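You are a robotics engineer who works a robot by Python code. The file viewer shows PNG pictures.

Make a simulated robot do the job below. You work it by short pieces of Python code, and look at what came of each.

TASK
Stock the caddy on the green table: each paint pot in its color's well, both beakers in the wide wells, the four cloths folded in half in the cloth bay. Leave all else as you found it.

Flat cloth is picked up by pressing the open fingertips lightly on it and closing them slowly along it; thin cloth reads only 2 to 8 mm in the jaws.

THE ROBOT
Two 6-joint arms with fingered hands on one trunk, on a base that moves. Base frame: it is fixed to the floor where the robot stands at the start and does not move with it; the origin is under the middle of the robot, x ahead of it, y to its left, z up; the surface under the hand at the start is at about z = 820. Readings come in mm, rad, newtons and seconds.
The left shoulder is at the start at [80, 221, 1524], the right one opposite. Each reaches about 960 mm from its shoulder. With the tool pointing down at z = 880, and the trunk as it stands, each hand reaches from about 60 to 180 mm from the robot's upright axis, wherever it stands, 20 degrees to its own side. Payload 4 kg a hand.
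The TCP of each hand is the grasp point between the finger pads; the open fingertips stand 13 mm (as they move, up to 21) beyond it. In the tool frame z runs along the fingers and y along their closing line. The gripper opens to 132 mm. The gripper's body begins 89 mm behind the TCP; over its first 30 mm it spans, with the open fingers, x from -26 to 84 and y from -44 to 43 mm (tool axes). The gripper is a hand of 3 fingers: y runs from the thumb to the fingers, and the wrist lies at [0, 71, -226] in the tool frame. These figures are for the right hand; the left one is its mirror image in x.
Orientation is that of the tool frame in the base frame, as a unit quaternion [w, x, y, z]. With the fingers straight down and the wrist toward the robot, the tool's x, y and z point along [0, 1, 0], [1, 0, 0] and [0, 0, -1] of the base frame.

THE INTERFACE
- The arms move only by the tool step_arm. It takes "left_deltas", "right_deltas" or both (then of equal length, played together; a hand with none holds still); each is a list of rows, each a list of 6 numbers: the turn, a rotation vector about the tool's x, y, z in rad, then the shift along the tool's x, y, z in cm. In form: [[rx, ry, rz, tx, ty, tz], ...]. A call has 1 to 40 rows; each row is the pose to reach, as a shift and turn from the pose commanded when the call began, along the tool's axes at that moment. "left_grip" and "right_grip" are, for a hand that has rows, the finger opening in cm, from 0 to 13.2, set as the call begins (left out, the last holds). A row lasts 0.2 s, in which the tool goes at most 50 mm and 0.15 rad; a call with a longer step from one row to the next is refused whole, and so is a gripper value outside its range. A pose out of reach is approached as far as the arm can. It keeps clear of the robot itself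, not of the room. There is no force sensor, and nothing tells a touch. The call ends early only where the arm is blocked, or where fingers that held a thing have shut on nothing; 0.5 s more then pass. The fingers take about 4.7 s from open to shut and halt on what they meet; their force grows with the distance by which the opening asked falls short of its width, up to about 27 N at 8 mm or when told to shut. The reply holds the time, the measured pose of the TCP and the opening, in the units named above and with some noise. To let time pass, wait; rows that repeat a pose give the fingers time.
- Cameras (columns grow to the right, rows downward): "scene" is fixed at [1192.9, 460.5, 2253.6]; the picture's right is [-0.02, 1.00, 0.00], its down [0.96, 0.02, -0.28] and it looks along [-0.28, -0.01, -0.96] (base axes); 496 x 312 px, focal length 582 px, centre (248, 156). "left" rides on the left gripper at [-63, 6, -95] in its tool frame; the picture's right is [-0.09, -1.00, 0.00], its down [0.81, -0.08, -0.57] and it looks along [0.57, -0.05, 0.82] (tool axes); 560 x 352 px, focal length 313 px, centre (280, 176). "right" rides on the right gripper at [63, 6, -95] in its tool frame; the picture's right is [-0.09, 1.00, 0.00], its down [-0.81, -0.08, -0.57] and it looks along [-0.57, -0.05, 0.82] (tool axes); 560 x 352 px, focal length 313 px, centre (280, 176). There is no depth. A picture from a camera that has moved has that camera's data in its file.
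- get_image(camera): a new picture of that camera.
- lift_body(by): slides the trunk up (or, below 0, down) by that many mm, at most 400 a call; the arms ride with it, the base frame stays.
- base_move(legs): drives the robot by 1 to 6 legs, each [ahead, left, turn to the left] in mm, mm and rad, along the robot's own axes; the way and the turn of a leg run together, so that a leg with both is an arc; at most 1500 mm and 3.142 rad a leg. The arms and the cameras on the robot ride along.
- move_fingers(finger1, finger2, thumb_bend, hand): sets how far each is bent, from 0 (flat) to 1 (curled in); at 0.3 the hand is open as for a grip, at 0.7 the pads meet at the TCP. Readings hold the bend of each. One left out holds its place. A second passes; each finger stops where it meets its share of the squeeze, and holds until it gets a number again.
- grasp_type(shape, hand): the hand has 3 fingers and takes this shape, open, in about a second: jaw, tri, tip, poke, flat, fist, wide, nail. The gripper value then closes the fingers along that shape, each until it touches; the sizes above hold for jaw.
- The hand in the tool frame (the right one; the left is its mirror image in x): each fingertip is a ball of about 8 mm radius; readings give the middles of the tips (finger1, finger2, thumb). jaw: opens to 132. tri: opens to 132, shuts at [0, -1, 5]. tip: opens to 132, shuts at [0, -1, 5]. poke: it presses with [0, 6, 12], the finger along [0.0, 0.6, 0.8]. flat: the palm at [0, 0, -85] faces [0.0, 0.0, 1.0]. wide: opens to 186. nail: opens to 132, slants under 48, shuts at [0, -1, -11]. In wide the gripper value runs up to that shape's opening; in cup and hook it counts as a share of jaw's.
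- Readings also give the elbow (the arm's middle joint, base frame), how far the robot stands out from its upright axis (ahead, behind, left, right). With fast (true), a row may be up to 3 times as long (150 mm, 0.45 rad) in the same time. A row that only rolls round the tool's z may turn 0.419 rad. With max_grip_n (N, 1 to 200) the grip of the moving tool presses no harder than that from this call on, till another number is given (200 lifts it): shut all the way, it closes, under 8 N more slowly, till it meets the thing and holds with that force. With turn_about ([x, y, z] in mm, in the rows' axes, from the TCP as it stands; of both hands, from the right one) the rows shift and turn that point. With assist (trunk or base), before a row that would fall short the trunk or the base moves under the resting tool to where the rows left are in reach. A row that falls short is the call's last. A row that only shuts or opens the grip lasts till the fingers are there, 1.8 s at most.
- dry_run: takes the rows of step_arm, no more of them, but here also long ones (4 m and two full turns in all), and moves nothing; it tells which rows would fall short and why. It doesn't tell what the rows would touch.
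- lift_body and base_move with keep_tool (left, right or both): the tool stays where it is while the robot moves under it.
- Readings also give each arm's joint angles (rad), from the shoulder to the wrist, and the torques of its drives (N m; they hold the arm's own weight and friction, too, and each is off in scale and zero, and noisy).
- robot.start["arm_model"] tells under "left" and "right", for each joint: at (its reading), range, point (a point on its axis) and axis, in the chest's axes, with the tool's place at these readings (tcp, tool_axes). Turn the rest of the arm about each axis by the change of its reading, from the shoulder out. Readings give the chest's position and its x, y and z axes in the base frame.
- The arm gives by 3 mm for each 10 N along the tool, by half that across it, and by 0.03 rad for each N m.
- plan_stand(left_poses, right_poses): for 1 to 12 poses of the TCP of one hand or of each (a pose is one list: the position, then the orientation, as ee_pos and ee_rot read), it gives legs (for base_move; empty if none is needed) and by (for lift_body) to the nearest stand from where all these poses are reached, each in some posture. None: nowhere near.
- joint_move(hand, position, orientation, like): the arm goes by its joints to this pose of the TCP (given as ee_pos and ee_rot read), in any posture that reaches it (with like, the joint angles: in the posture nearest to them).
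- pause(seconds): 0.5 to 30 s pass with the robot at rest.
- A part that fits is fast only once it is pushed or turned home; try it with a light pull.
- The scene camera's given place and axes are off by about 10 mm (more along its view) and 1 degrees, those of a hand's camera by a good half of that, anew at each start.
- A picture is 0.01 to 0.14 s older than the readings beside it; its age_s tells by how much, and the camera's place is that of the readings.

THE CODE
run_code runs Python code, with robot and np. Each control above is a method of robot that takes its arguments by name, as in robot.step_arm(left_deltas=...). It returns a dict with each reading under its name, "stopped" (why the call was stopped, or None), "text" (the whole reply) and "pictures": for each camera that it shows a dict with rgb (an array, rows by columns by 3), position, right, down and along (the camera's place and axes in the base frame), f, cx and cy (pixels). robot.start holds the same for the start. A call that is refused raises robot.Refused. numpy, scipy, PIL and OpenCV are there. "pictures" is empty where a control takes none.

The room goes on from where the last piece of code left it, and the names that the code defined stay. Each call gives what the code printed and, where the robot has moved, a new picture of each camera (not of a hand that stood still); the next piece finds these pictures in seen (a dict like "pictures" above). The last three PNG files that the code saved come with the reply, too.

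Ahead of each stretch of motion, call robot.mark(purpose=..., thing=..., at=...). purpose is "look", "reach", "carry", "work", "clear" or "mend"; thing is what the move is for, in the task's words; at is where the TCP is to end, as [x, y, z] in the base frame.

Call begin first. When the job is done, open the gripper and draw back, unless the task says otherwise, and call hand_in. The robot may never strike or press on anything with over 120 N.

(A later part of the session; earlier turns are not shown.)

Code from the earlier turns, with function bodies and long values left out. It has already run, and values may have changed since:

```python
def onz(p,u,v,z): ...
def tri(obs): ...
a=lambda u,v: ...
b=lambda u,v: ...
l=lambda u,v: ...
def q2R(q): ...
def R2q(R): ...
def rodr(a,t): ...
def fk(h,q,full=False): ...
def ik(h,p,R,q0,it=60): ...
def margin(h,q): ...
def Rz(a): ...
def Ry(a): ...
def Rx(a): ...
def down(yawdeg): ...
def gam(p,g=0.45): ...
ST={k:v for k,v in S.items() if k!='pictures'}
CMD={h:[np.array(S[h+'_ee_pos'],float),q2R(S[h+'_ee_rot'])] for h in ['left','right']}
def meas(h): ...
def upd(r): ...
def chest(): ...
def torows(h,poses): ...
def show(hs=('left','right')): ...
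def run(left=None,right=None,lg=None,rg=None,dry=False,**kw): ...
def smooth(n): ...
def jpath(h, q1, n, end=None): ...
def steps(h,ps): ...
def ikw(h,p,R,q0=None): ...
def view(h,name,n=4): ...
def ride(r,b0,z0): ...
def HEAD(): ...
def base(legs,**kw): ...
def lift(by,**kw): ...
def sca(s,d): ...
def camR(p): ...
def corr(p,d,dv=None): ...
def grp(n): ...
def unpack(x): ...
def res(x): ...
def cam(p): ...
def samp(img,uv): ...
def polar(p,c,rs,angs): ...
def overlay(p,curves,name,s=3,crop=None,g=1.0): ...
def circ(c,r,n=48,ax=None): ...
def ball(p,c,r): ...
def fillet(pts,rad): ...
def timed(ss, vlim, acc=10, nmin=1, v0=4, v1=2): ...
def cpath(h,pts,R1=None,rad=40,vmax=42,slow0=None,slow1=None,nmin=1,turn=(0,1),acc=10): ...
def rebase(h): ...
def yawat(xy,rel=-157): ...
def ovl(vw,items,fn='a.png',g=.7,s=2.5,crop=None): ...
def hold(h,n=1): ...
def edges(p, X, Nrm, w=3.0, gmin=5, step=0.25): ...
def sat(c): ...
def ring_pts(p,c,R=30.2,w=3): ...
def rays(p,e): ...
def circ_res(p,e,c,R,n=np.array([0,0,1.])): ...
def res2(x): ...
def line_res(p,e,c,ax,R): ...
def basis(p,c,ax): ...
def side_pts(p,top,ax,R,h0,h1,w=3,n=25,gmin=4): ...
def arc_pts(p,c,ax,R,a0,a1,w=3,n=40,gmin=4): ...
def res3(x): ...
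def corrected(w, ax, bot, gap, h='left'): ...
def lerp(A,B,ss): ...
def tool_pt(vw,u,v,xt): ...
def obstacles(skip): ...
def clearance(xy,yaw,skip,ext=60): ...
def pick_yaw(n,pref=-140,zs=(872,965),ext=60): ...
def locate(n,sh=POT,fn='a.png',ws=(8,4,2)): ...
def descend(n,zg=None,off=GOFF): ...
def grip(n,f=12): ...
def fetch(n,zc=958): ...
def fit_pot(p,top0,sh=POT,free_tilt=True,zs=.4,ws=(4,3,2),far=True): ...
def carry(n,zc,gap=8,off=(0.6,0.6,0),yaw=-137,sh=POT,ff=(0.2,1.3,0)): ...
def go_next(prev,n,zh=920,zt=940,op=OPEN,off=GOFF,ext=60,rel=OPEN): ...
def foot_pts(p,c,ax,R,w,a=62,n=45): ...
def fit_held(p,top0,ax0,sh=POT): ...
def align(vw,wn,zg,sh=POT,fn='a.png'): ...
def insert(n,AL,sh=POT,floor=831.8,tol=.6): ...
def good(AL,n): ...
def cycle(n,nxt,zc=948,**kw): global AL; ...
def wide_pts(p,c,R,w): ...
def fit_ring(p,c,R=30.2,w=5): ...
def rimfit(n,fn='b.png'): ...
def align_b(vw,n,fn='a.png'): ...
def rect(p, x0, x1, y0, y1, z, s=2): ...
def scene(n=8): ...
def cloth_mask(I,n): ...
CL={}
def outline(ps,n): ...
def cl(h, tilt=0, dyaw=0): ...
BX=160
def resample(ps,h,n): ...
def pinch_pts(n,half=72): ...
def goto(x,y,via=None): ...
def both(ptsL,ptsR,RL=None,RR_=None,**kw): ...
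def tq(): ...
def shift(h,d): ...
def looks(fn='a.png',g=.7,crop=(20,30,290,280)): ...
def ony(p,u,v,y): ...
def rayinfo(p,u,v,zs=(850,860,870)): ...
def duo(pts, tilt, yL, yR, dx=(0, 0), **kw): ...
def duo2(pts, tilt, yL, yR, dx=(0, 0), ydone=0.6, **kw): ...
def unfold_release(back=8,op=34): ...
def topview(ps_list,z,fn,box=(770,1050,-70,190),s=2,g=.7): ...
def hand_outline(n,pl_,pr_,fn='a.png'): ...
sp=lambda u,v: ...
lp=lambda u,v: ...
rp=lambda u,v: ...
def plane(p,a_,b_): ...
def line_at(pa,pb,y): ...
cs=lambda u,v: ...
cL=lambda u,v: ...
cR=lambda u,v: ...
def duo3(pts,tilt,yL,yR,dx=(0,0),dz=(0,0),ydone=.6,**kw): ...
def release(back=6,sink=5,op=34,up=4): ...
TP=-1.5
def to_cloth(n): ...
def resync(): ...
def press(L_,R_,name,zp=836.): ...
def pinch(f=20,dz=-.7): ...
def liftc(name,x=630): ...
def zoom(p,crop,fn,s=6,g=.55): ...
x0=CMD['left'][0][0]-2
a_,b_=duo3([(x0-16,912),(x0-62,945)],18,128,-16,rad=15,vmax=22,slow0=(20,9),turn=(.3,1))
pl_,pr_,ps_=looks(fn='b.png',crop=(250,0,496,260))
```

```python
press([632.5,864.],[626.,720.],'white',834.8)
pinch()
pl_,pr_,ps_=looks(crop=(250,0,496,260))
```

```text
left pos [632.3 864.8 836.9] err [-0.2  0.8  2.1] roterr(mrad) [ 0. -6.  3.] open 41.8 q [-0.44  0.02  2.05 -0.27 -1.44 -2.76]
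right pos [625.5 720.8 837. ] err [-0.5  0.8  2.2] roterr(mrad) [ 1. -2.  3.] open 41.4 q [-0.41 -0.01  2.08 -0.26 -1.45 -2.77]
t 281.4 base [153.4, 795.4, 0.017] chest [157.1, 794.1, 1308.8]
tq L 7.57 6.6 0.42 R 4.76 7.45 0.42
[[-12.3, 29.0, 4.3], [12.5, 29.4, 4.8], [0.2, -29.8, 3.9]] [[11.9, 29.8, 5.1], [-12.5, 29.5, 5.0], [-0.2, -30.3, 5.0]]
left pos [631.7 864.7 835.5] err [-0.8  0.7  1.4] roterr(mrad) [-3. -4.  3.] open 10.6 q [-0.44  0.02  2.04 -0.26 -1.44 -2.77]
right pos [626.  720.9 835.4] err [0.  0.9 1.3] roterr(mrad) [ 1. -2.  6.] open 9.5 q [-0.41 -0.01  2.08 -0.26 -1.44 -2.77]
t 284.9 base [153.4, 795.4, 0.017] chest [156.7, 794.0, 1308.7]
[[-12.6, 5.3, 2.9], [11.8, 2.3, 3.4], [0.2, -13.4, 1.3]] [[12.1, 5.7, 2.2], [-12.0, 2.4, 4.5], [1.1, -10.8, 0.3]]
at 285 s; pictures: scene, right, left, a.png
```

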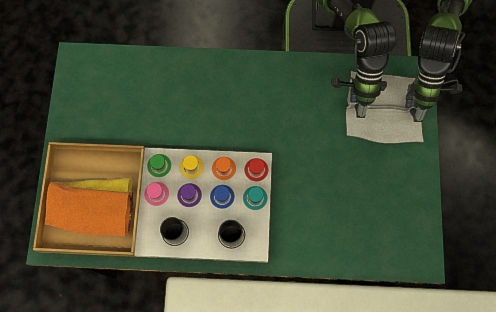

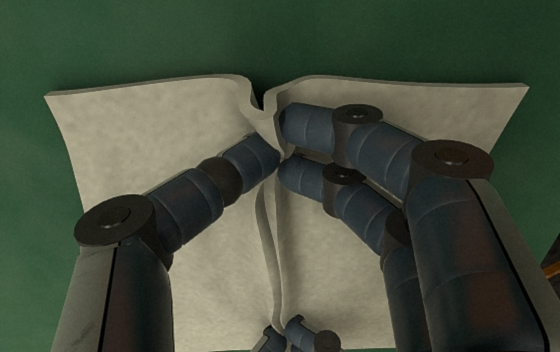

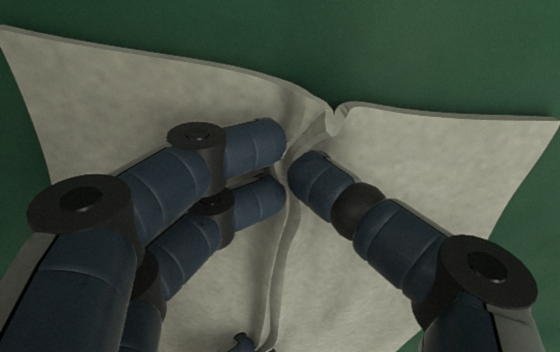

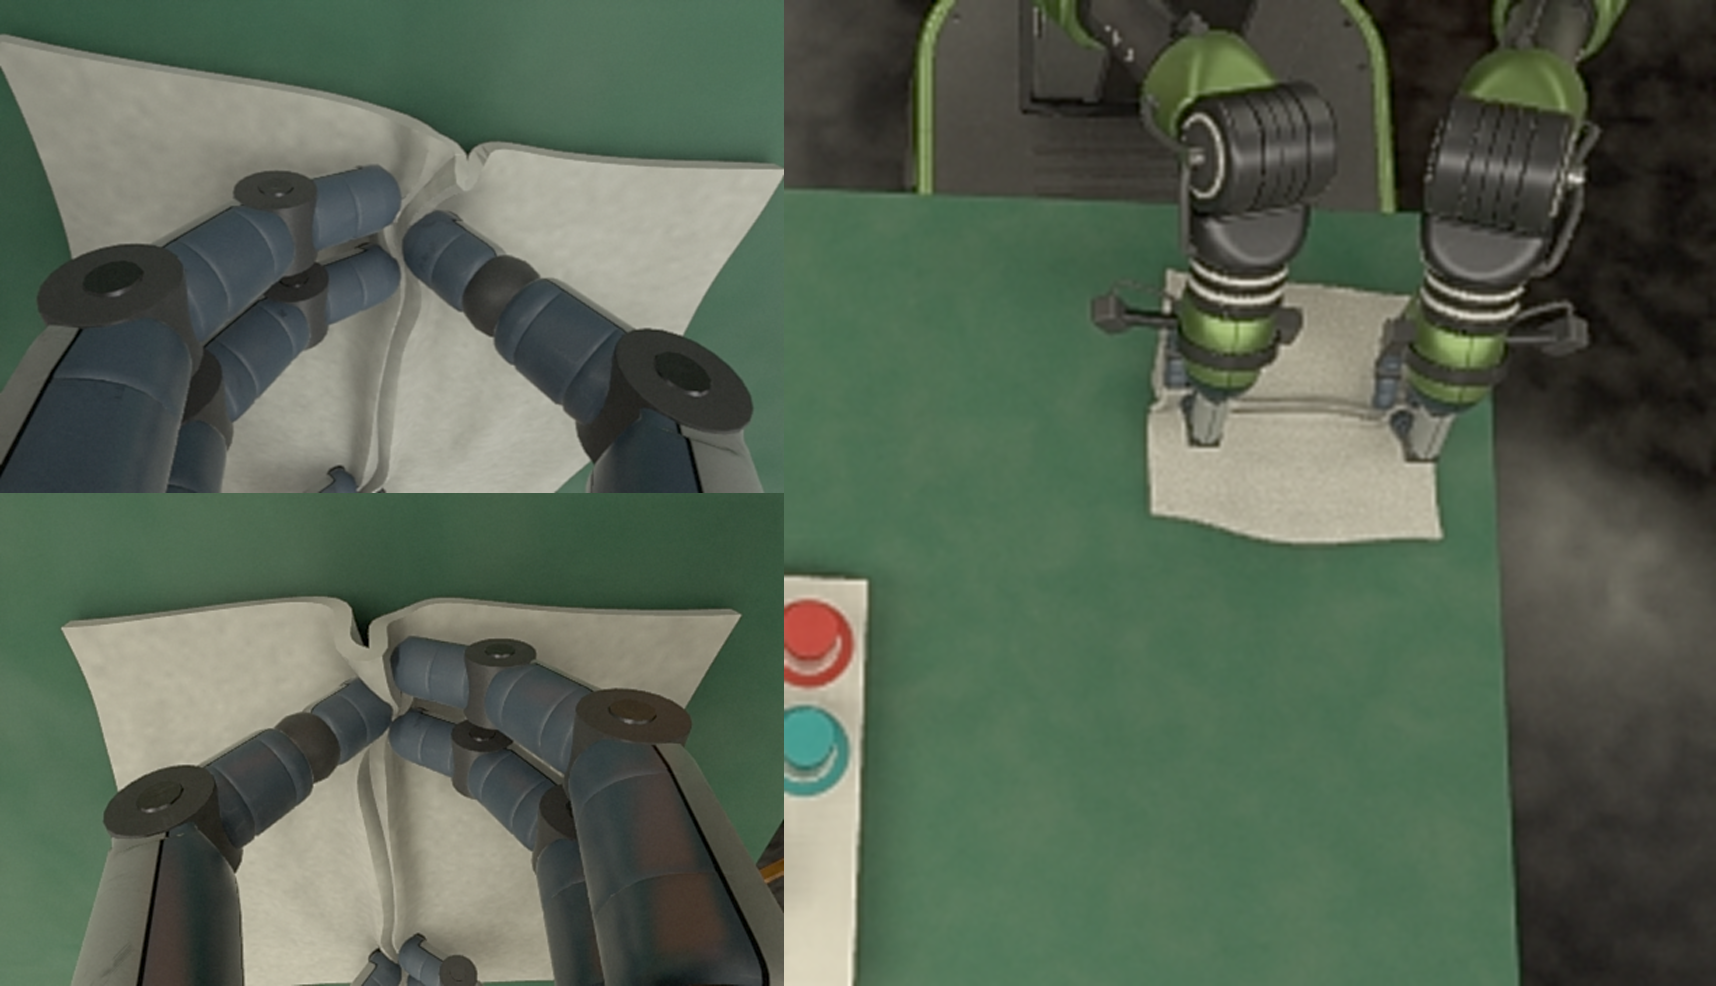

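```python
print('R far',onz(pr_,45,96,825),'R near',onz(pr_,529,87,825),'ridge',onz(pr_,262,118,840))
print('L near',onz(pl_,0,27,825),'L far',onz(pl_,559,122,825),'ridge',onz(pl_,334,132,838))
liftc('white',628)
pl_,pr_,ps_=looks(crop=(250,0,496,260))
```

```text
R far [710.83 692.63 825.  ] R near [531.98 705.62 825.  ] ridge [631.22 701.95 840.  ]
L near [549.76 901.49 825.  ] L far [724.46 889.11 825.  ] ridge [648.37 884.52 838.  ]
STOPPED: stopped in row 7 (left hand): the held thing left the tool; the commanded pose is now the measured one
!! off left [  2.4   0.5 -46.6] time_s: 286.8
left_ee_pos: [630.4, 864.5, 918.4]
left_ee_rot: [0.008, 0.708, -0.706, -0.007]
left_opening: 0.0
left_shape: jaw
left_bend: [0.72, 0.71, 0.7]
left_fingertips: [[-11.7, 3.3, 5.5], [11.5, 3.8, 4.4], [-0.8, -7.3, 3.7]]
left_joint angles: [-0.443, 0.129, 0.0, 2.189, -0.267, -1.681, -2.827]
left_joint torques: [0.2, 11.52, 0.39, 7.79, -0.44, 0.58, -0.18]
left_elbow: [311.0, 980.0, 942.0]
right_ee_pos: [626.8, 720.8, 918.5]
right_ee_rot: [0.008, 0.708, -0.706, -0.009]
right_opening: 7.3
right_shape: jaw
right_bend: [0.72, 0.72, 0.66]
right_fingertips: [[12.1, 5.7, 2.2], [-12.4, 2.0, 5.1], [1.1, -10.8, 0.3]]
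right_joint angles: [-0.414, 0.106, 0.0, 2.22, -0.26, -1.691, -2.834]
right_joint torques: [-2.12, 8.05, 1.32, 8.24, -0.17, 0.73, -0.05]
right_elbow: [309.0, 606.0, 940.0]
left joints allow a turn about the tool's z of: [0.175, -0.873]
right joints allow a turn about the tool's z of: [0.698, -0.175]
trunk travel left (down, up): [-561.0, 279.0]
robot x, y, heading: [153.4, 795.4, 0.017]
stands out: [530.0, 290.0, 320.0, 320.0]
chest position: [158.1, 794.1, 1308.6]
chest axes: [[0.9999, 0.0131, -0.0021], [-0.0131, 0.9999, 0.0], [0.0021, 0.0, 1.0]]
stopped in row 7 (left hand): the held thing left the tool; the commanded pose is now the measured one
!! off right [ -1.2   0.8 -46.5] time_s: 286.8
left_ee_pos: [630.4, 864.5, 918.4]
left_ee_rot: [0.008, 0.708, -0.706, -0.007]
left_opening: 0.0
left_shape: jaw
left_bend: [0.72, 0.71, 0.7]
left_fingertips: [[-11.7, 3.3, 5.5], [11.5, 3.8, 4.4], [-0.8, -7.3, 3.7]]
left_joint angles: [-0.443, 0.129, 0.0, 2.189, -0.267, -1.681, -2.827]
left_joint torques: [0.2, 11.52, 0.39, 7.79, -0.44, 0.58, -0.18]
left_elbow: [311.0, 980.0, 942.0]
right_ee_pos: [626.8, 720.8, 918.5]
right_ee_rot: [0.008, 0.708, -0.706, -0.009]
right_opening: 7.3
right_shape: jaw
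right_bend: [0.72, 0.72, 0.66]
right_fingertips: [[12.1, 5.7, 2.2], [-12.4, 2.0, 5.1], [1.1, -10.8, 0.3]]
right_joint angles: [-0.414, 0.106, 0.0, 2.22, -0.26, -1.691, -2.834]
right_joint torques: [-2.12, 8.05, 1.32, 8.24, -0.17, 0.73, -0.05]
right_elbow: [309.0, 606.0, 940.0]
left joints allow a turn about the tool's z of: [0.175, -0.873]
right joints allow a turn about the tool's z of: [0.698, -0.175]
trunk travel left (down, up): [-561.0, 279.0]
robot x, y, heading: [153.4, 795.4, 0.017]
stands out: [530.0, 290.0, 320.0, 320.0]
chest position: [158.1, 794.1, 1308.6]
chest axes: [[0.9999, 0.0131, -0.0021], [-0.0131, 0.9999, 0.0], [0.0021, 0.0, 1.0]]
stopped in row 7 (left hand): the held thing left the tool; the commanded pose is now the measured one
left pos [630.4 864.5 918.4] err [  2.4   0.5 -46.6] roterr(mrad) [-1. -5.  3.] open 0.0 q [-0.44  0.13  2.19 -0.27 -1.68 -2.83]
right pos [626.8 720.8 918.5] err [ -1.2   0.8 -46.5] roterr(mrad) [ 1. -2.  3.] open 7.3 q [-0.41  0.11  2.22 -0.26 -1.69 -2.83]
t 286.8 base [153.4, 795.4, 0.017] chest [158.1, 794.1, 1308.6]
[[-11.7, 3.3, 5.5], [11.5, 3.8, 4.4], [-0.8, -7.3, 3.7]] [[12.1, 5.7, 2.2], [-12.4, 2.0, 5.1], [1.1, -10.8, 0.3]]
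at 287 s; pictures: scene, right, left, a.png
```

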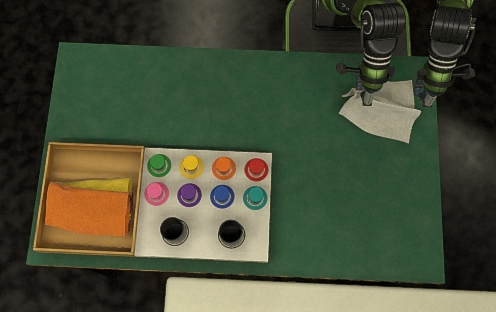

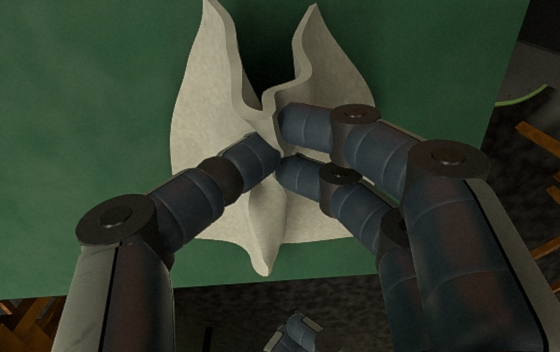

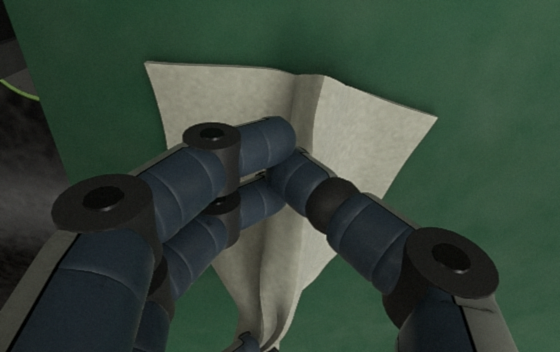

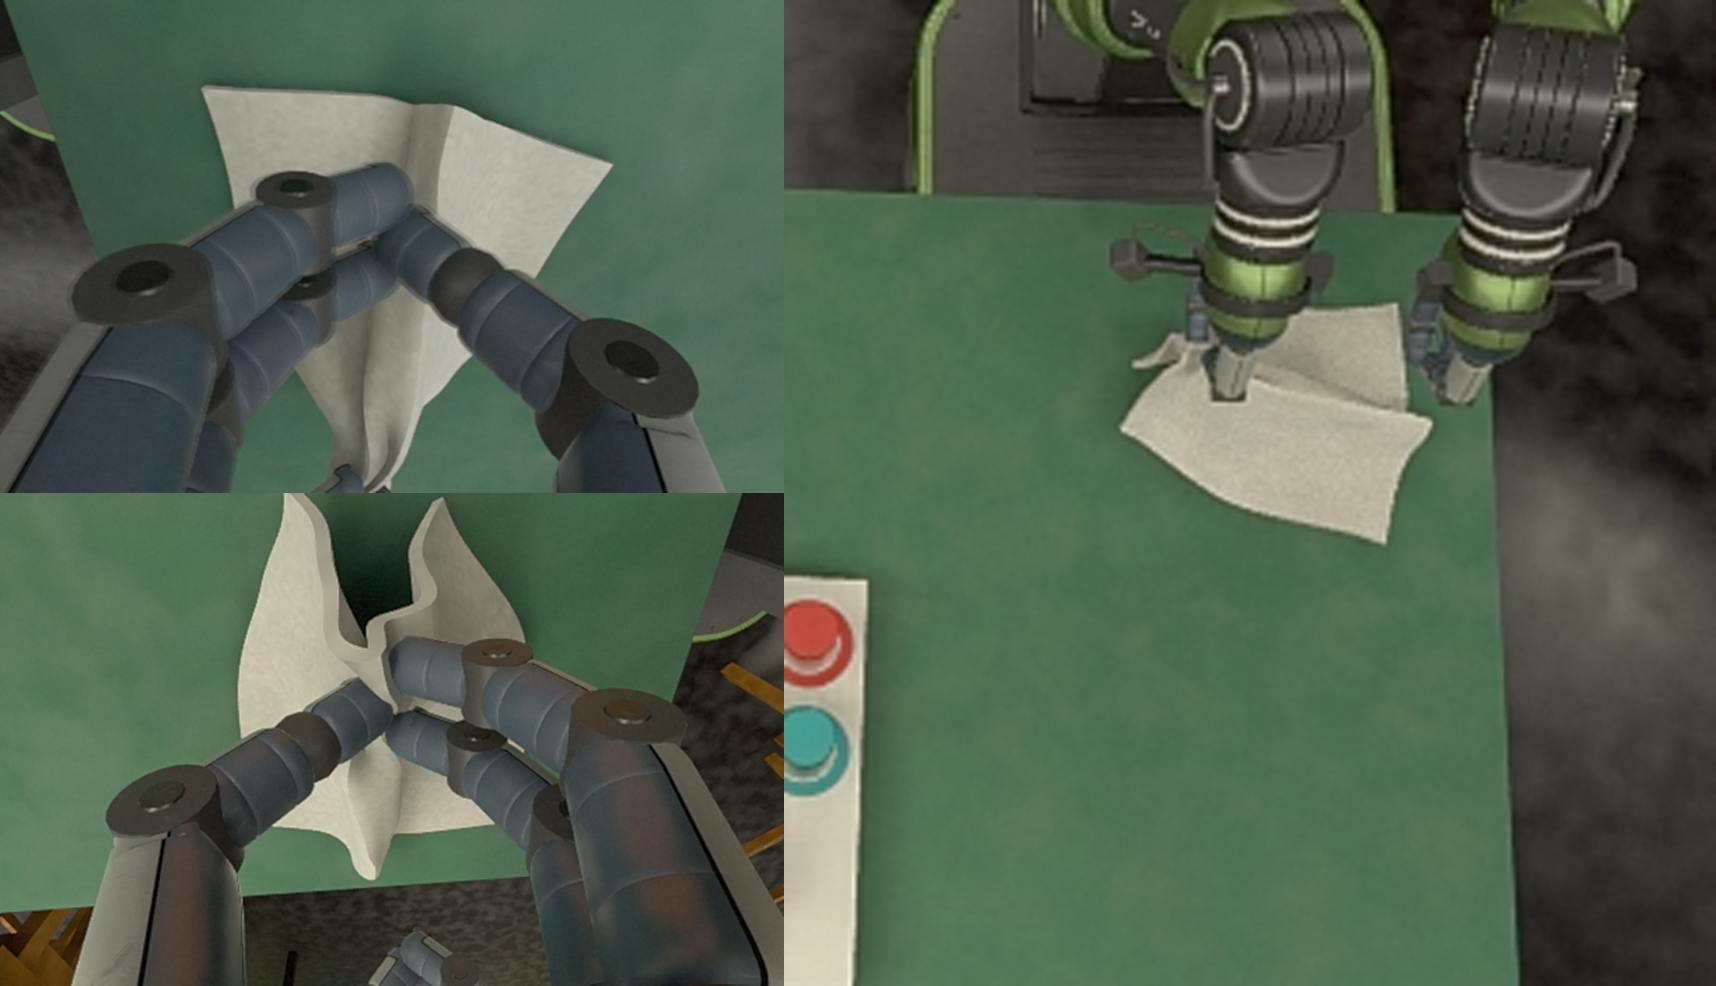

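```python
zoom(pl_,(130,40,450,240),'l.png',4,.7); zoom(pr_,(150,190,380,300),'r.png',6,.7); zoom(ps_,(330,60,450,160),'s.png',10,.9)
print('near corner',onz(pl_,145,63,825),'far corner',onz(pl_,437,118,825))
print(tri([(pl_,322,76),(pr_,266,273),(ps_,421,111.5)]))
```

```text
near corner [553.76 867.64 825.  ] far corner [729.53 851.3  825.  ]
(array([651.21, 878.89, 850.14]), [np.float64(2.0646526840170836), np.float64(0.7562754185518017), np.float64(0.5177579177840607)])
at 287 s; pictures: l.png, r.png, s.png
```

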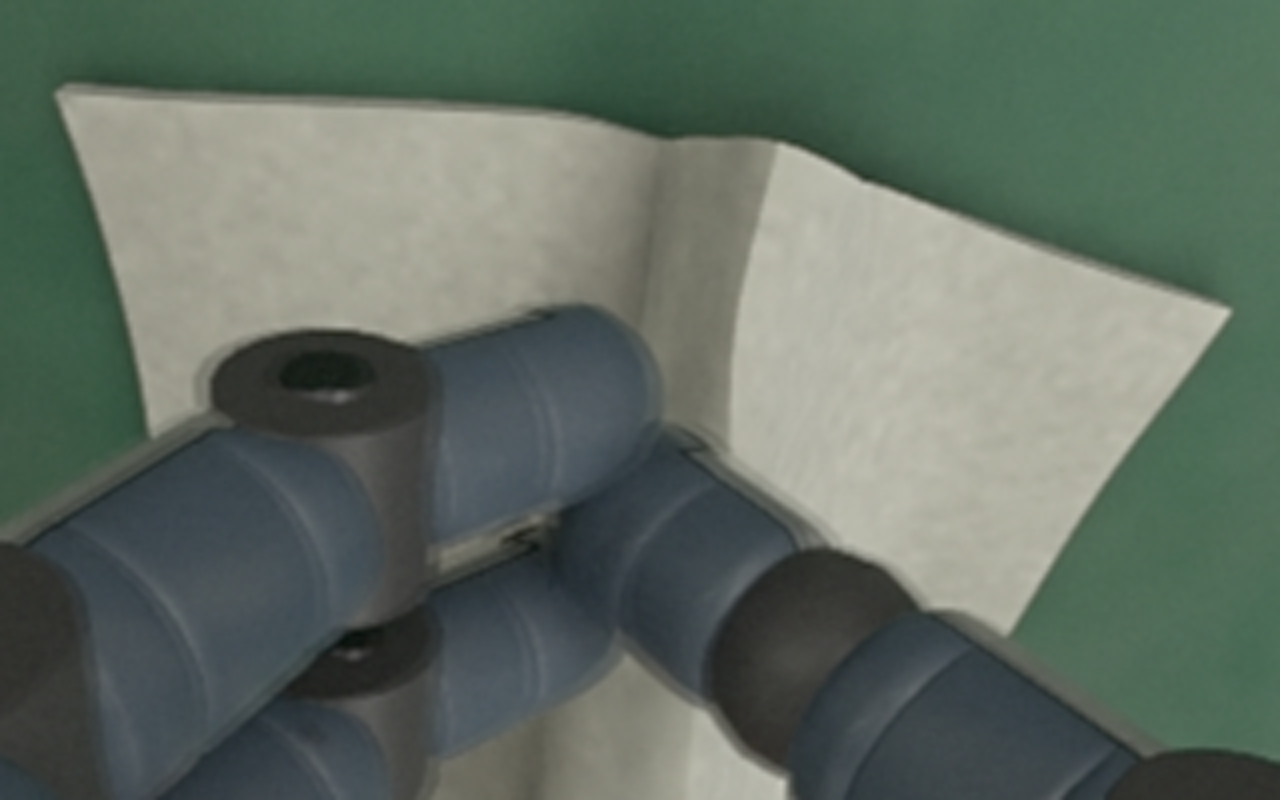

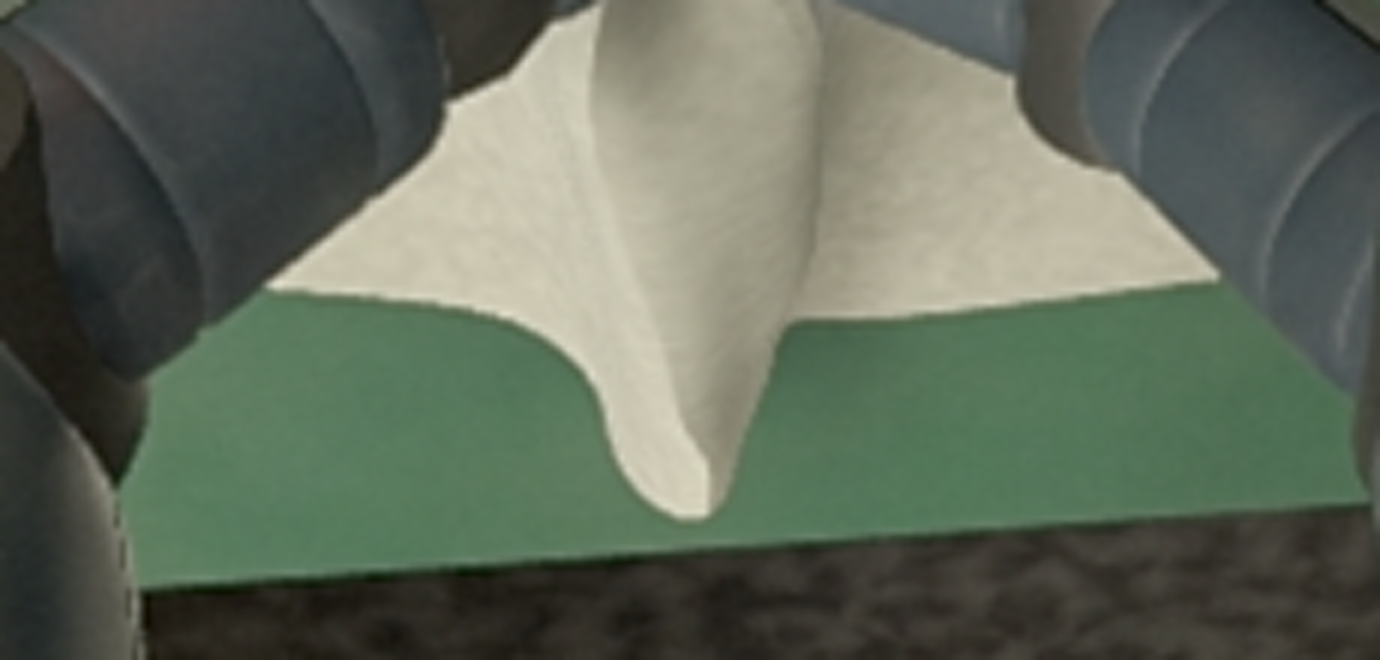

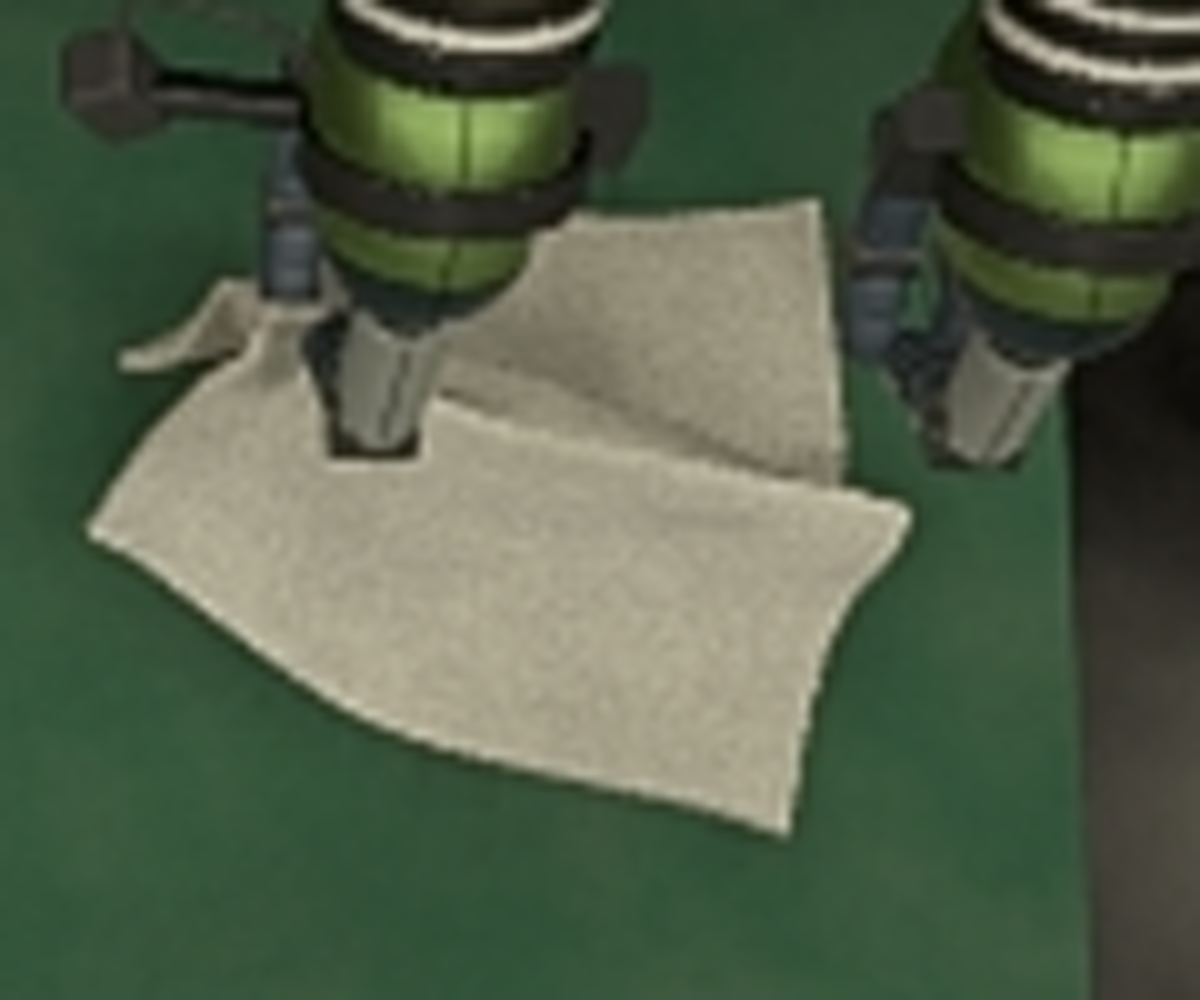

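```python
resync()
robot.mark(purpose='mend',thing='white cloth',at=[644.5,850.,842.])
a_=cpath('left',[[644.5,850,884],[644.5,850,842]],cl('left',TP),rad=12,vmax=9,acc=5,turn=(0,.6))
print(len(a_),[round(p[2]) for p,_ in a_])
run(a_,None,lg=44); show()
pl_,pr_,ps_=looks(crop=(300,20,496,200))
```

```text
10 [913, 905, 898, 890, 881, 873, 864, 855, 846, 842]
left pos [644.2 850.  842.3] err [-0.3  0.   0.3] roterr(mrad) [ 0. -4.  3.] open 44.4 q [-0.46  0.07  2.01 -0.28 -1.46 -2.75]
right pos [626.7 721.  918.7] err [-0.1  0.2  0.2] roterr(mrad) [-0.  3.  0.] open 7.3 q [-0.41  0.11  2.22 -0.26 -1.69 -2.83]
t 289.5 base [153.4, 795.4, 0.017] chest [157.9, 794.0, 1308.7]
at 290 s; pictures: scene, left, a.png
```

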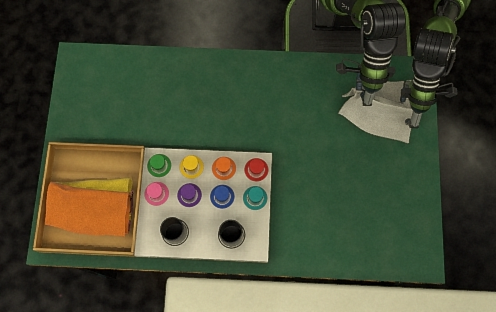

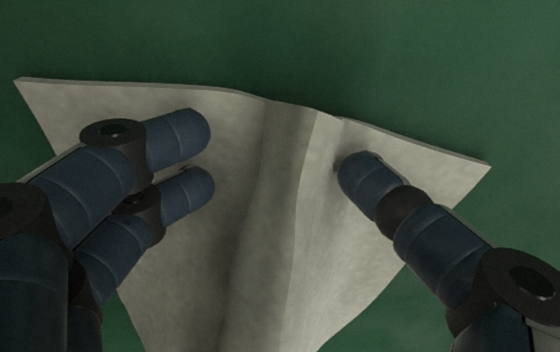

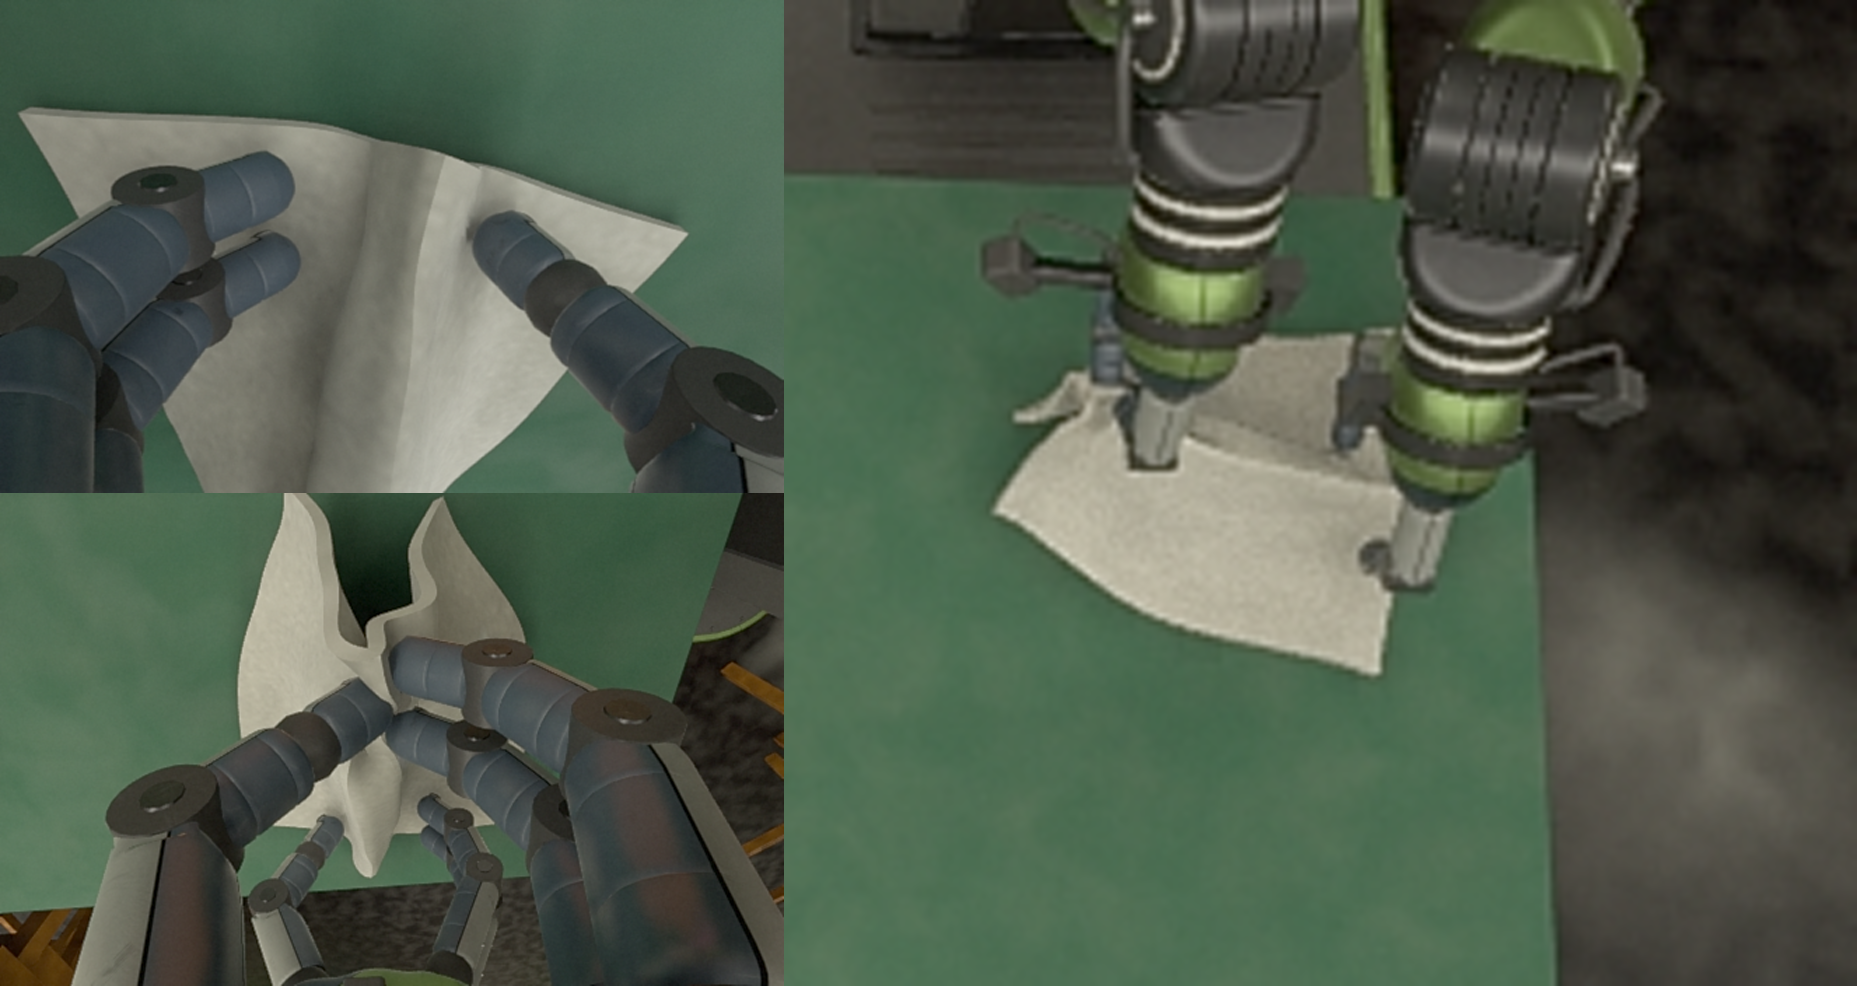

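```python
run([shift('left',[0,-4*min(1,(i+1)/3),1*min(1,(i+1)/3)]) for i in range(9)],None,lg=0,max_grip_n=20); show(); print(ST['left_fingertips'],ST['right_fingertips'])
pl_,pr_,ps_=looks(crop=(300,20,496,200))
```

```text
left pos [644.3 846.  843.3] err [-0.2  0.   0.3] roterr(mrad) [ 0. -4.  3.] open 0.0 q [-0.47  0.08  2.   -0.28 -1.46 -2.74]
right pos [626.7 721.  918.6] err [-0.1  0.2  0.1] roterr(mrad) [-0.  3.  0.] open 7.3 q [-0.41  0.11  2.22 -0.26 -1.69 -2.83]
t 291.9 base [153.4, 795.4, 0.017] chest [157.9, 794.0, 1308.6]
[[-11.6, 5.0, 5.7], [11.7, 6.0, 6.4], [-0.4, -9.7, 4.8]] [[12.1, 5.7, 2.2], [-12.4, 2.0, 5.1], [1.1, -10.8, 0.3]]
at 292 s; pictures: scene, left, a.png
```

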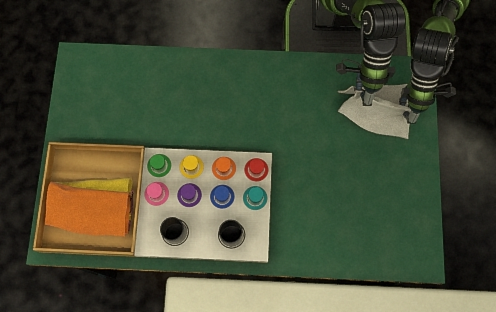

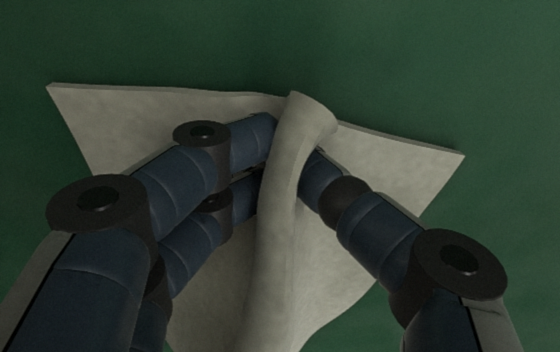

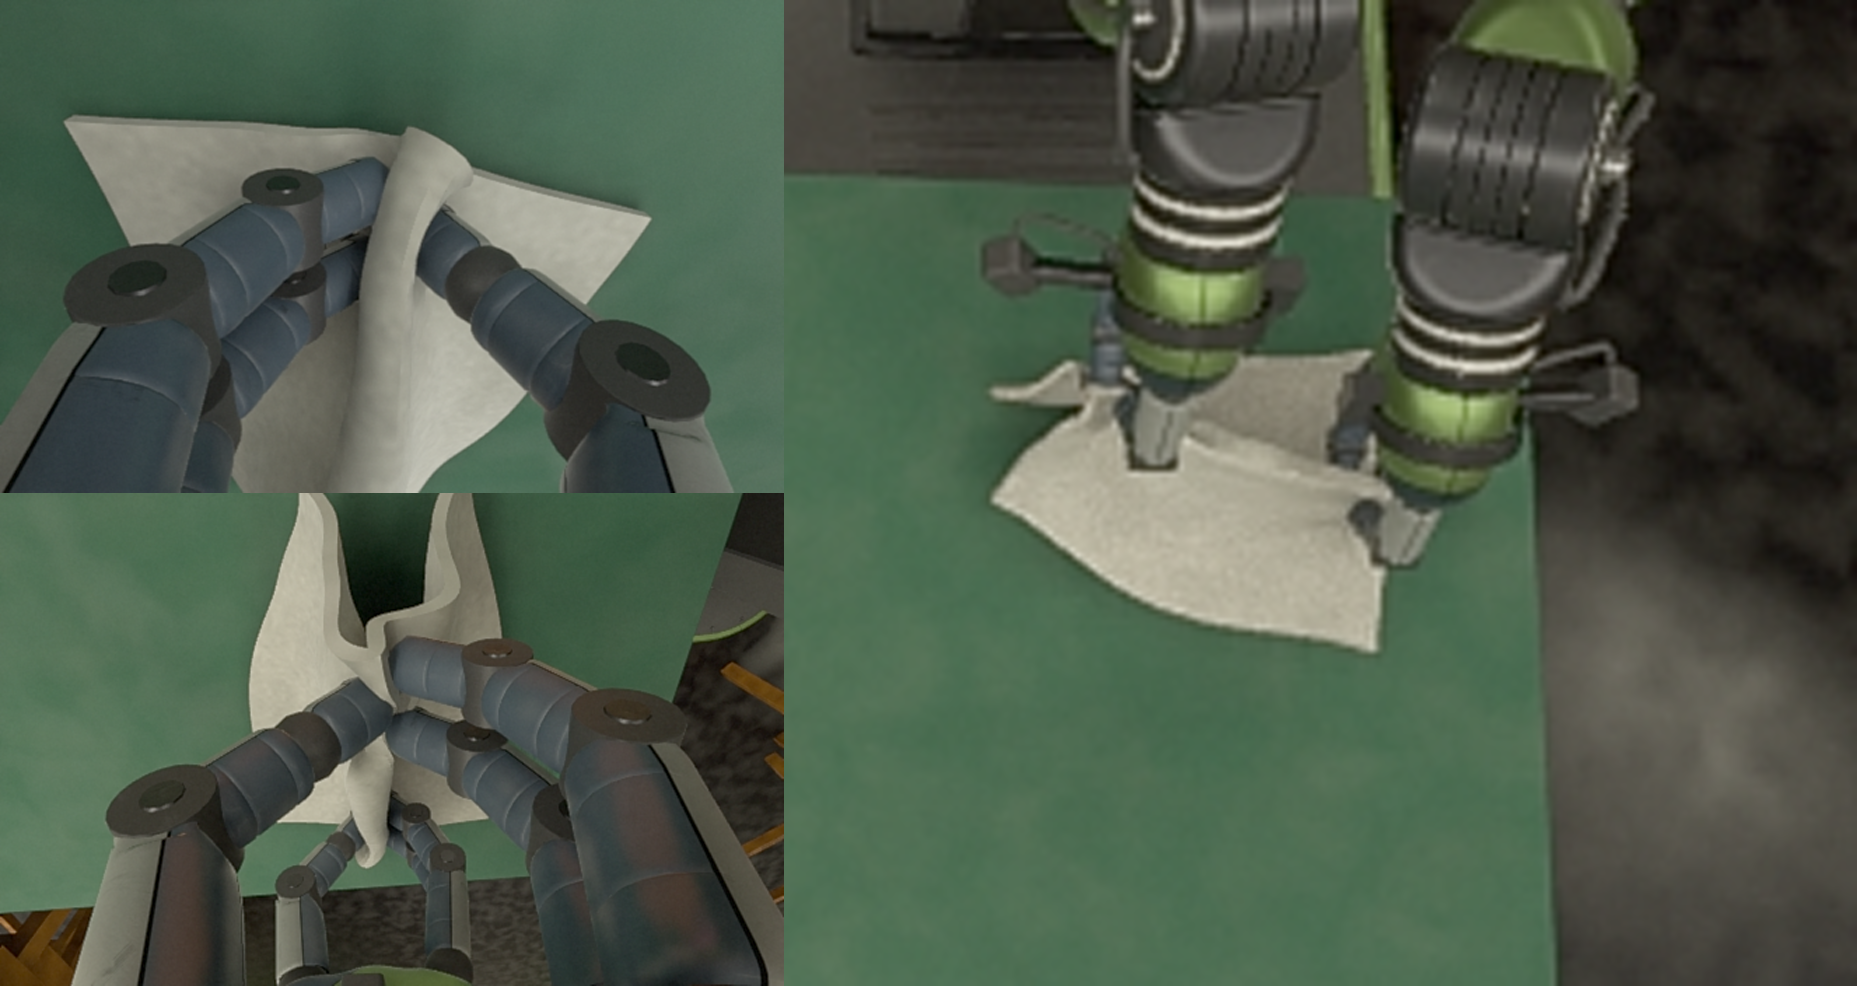

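```python
print('near corner',onz(pl_,47,87,825),'far corner',onz(pl_,465,156,825))
L0p=CMD['left'][0].copy(); R0p=CMD['right'][0].copy()
robot.mark(purpose='work',thing='white cloth',at=[628.,863.,958.])
fs=[.02,.07,.15,.26,.39,.53,.67,.8,.91,.98,1]
a_=[];b_=[]
for f in fs:
    zl=L0p[2]+(958-L0p[2])*f; zr=R0p[2]+(965-R0p[2])*max(0,(f-.45)/.55)**1.3
    g=np.clip(f/.7,0,1); g=g*g*(3-2*g)
    a_.append((np.array([L0p[0]+(628-L0p[0])*g,L0p[1]+(863-L0p[1])*g,zl]),CMD['left'][1]))
    b_.append((np.array([R0p[0]+(628-R0p[0])*f,R0p[1],zr]),CMD['right'][1]))
print([round(float(np.linalg.norm(p-q))) for (p,_),(q,_) in zip(a_,b_)])
run(a_,b_); show(); print(ST['left_fingertips'],ST['right_fingertips'])
pl_,pr_,ps_=looks(crop=(300,20,496,200))
```

```text
near corner [563.94 862.41 825.  ] far corner [717.93 850.24 825.  ]
[146, 144, 141, 139, 139, 141, 143, 143, 142, 142, 142]
left pos [627.9 862.4 957.4] err [-0.1 -0.6 -0.6] roterr(mrad) [ 0. -4.  3.] open 0.0 q [-0.45  0.2   2.24 -0.28 -1.8  -2.85]
right pos [627.7 721.4 965.2] err [-0.3  0.6  0.2] roterr(mrad) [-0.  3.  0.] open 7.3 q [-0.41  0.2   2.27 -0.27 -1.83 -2.88]
t 294.6 base [153.4, 795.4, 0.017] chest [158.2, 794.0, 1308.6]
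[[-11.6, 5.0, 5.7], [11.7, 6.0, 6.4], [-0.4, -9.7, 4.8]] [[12.1, 5.7, 2.2], [-12.4, 2.0, 5.1], [1.1, -10.8, 0.3]]
at 295 s; pictures: scene, right, left, a.png
```

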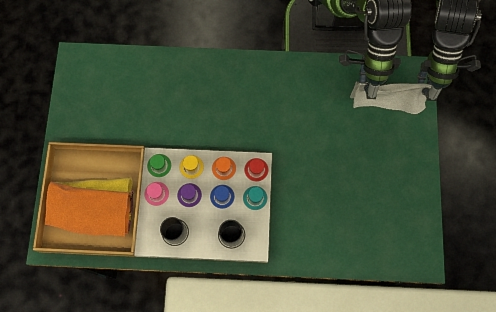

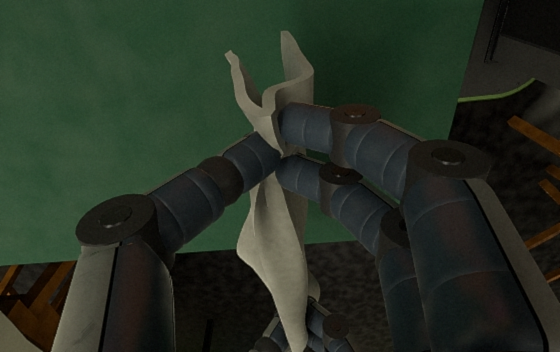

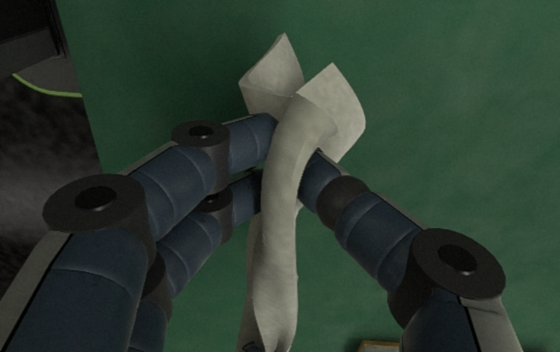

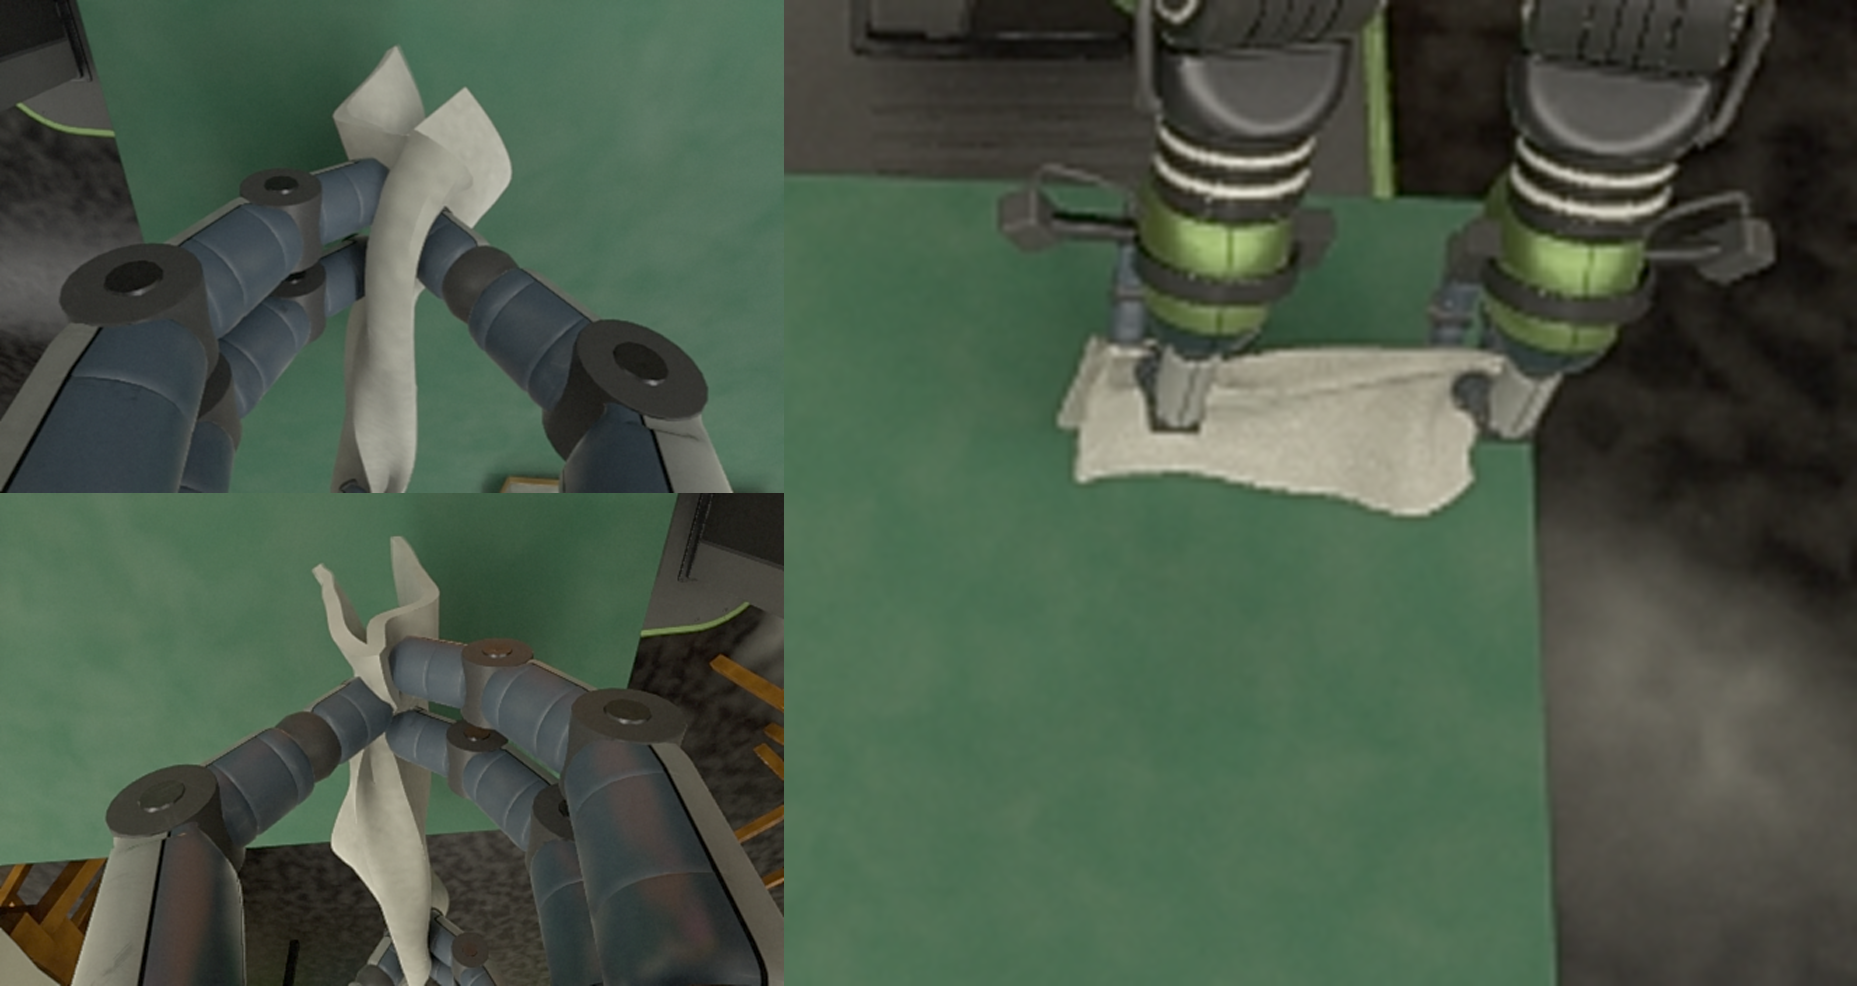

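```python
robot.mark(purpose='carry',thing='white cloth',at=[640.,128.,957.])
goto(BX,55); show(); print(ST['left_fingertips'],ST['right_fingertips'])
resync()
pl_,pr_,ps_=looks()
```

```text
left pos [634.9 124.3 957.9] err [-2.37  0.61 -0.1 ] roterr(mrad) [-3. -4.  2.] open 0.0 q [-0.45  0.2   2.24 -0.28 -1.8  -2.85]
right pos [634.9 -17.1 965.4] err [-2.43  1.41  0.4 ] roterr(mrad) [-1.  1.  2.] open 7.3 q [-0.41  0.2   2.27 -0.27 -1.83 -2.87]
t 299.6 base [162.7, 55.9, 0.02] chest [165.2, 55.7, 1308.6]
[[-11.6, 5.0, 5.7], [11.7, 6.0, 6.4], [-0.4, -9.7, 4.8]] [[12.1, 5.7, 2.2], [-12.4, 2.0, 5.1], [1.1, -10.8, 0.3]]
at 300 s; pictures: scene, right, left, a.png
```

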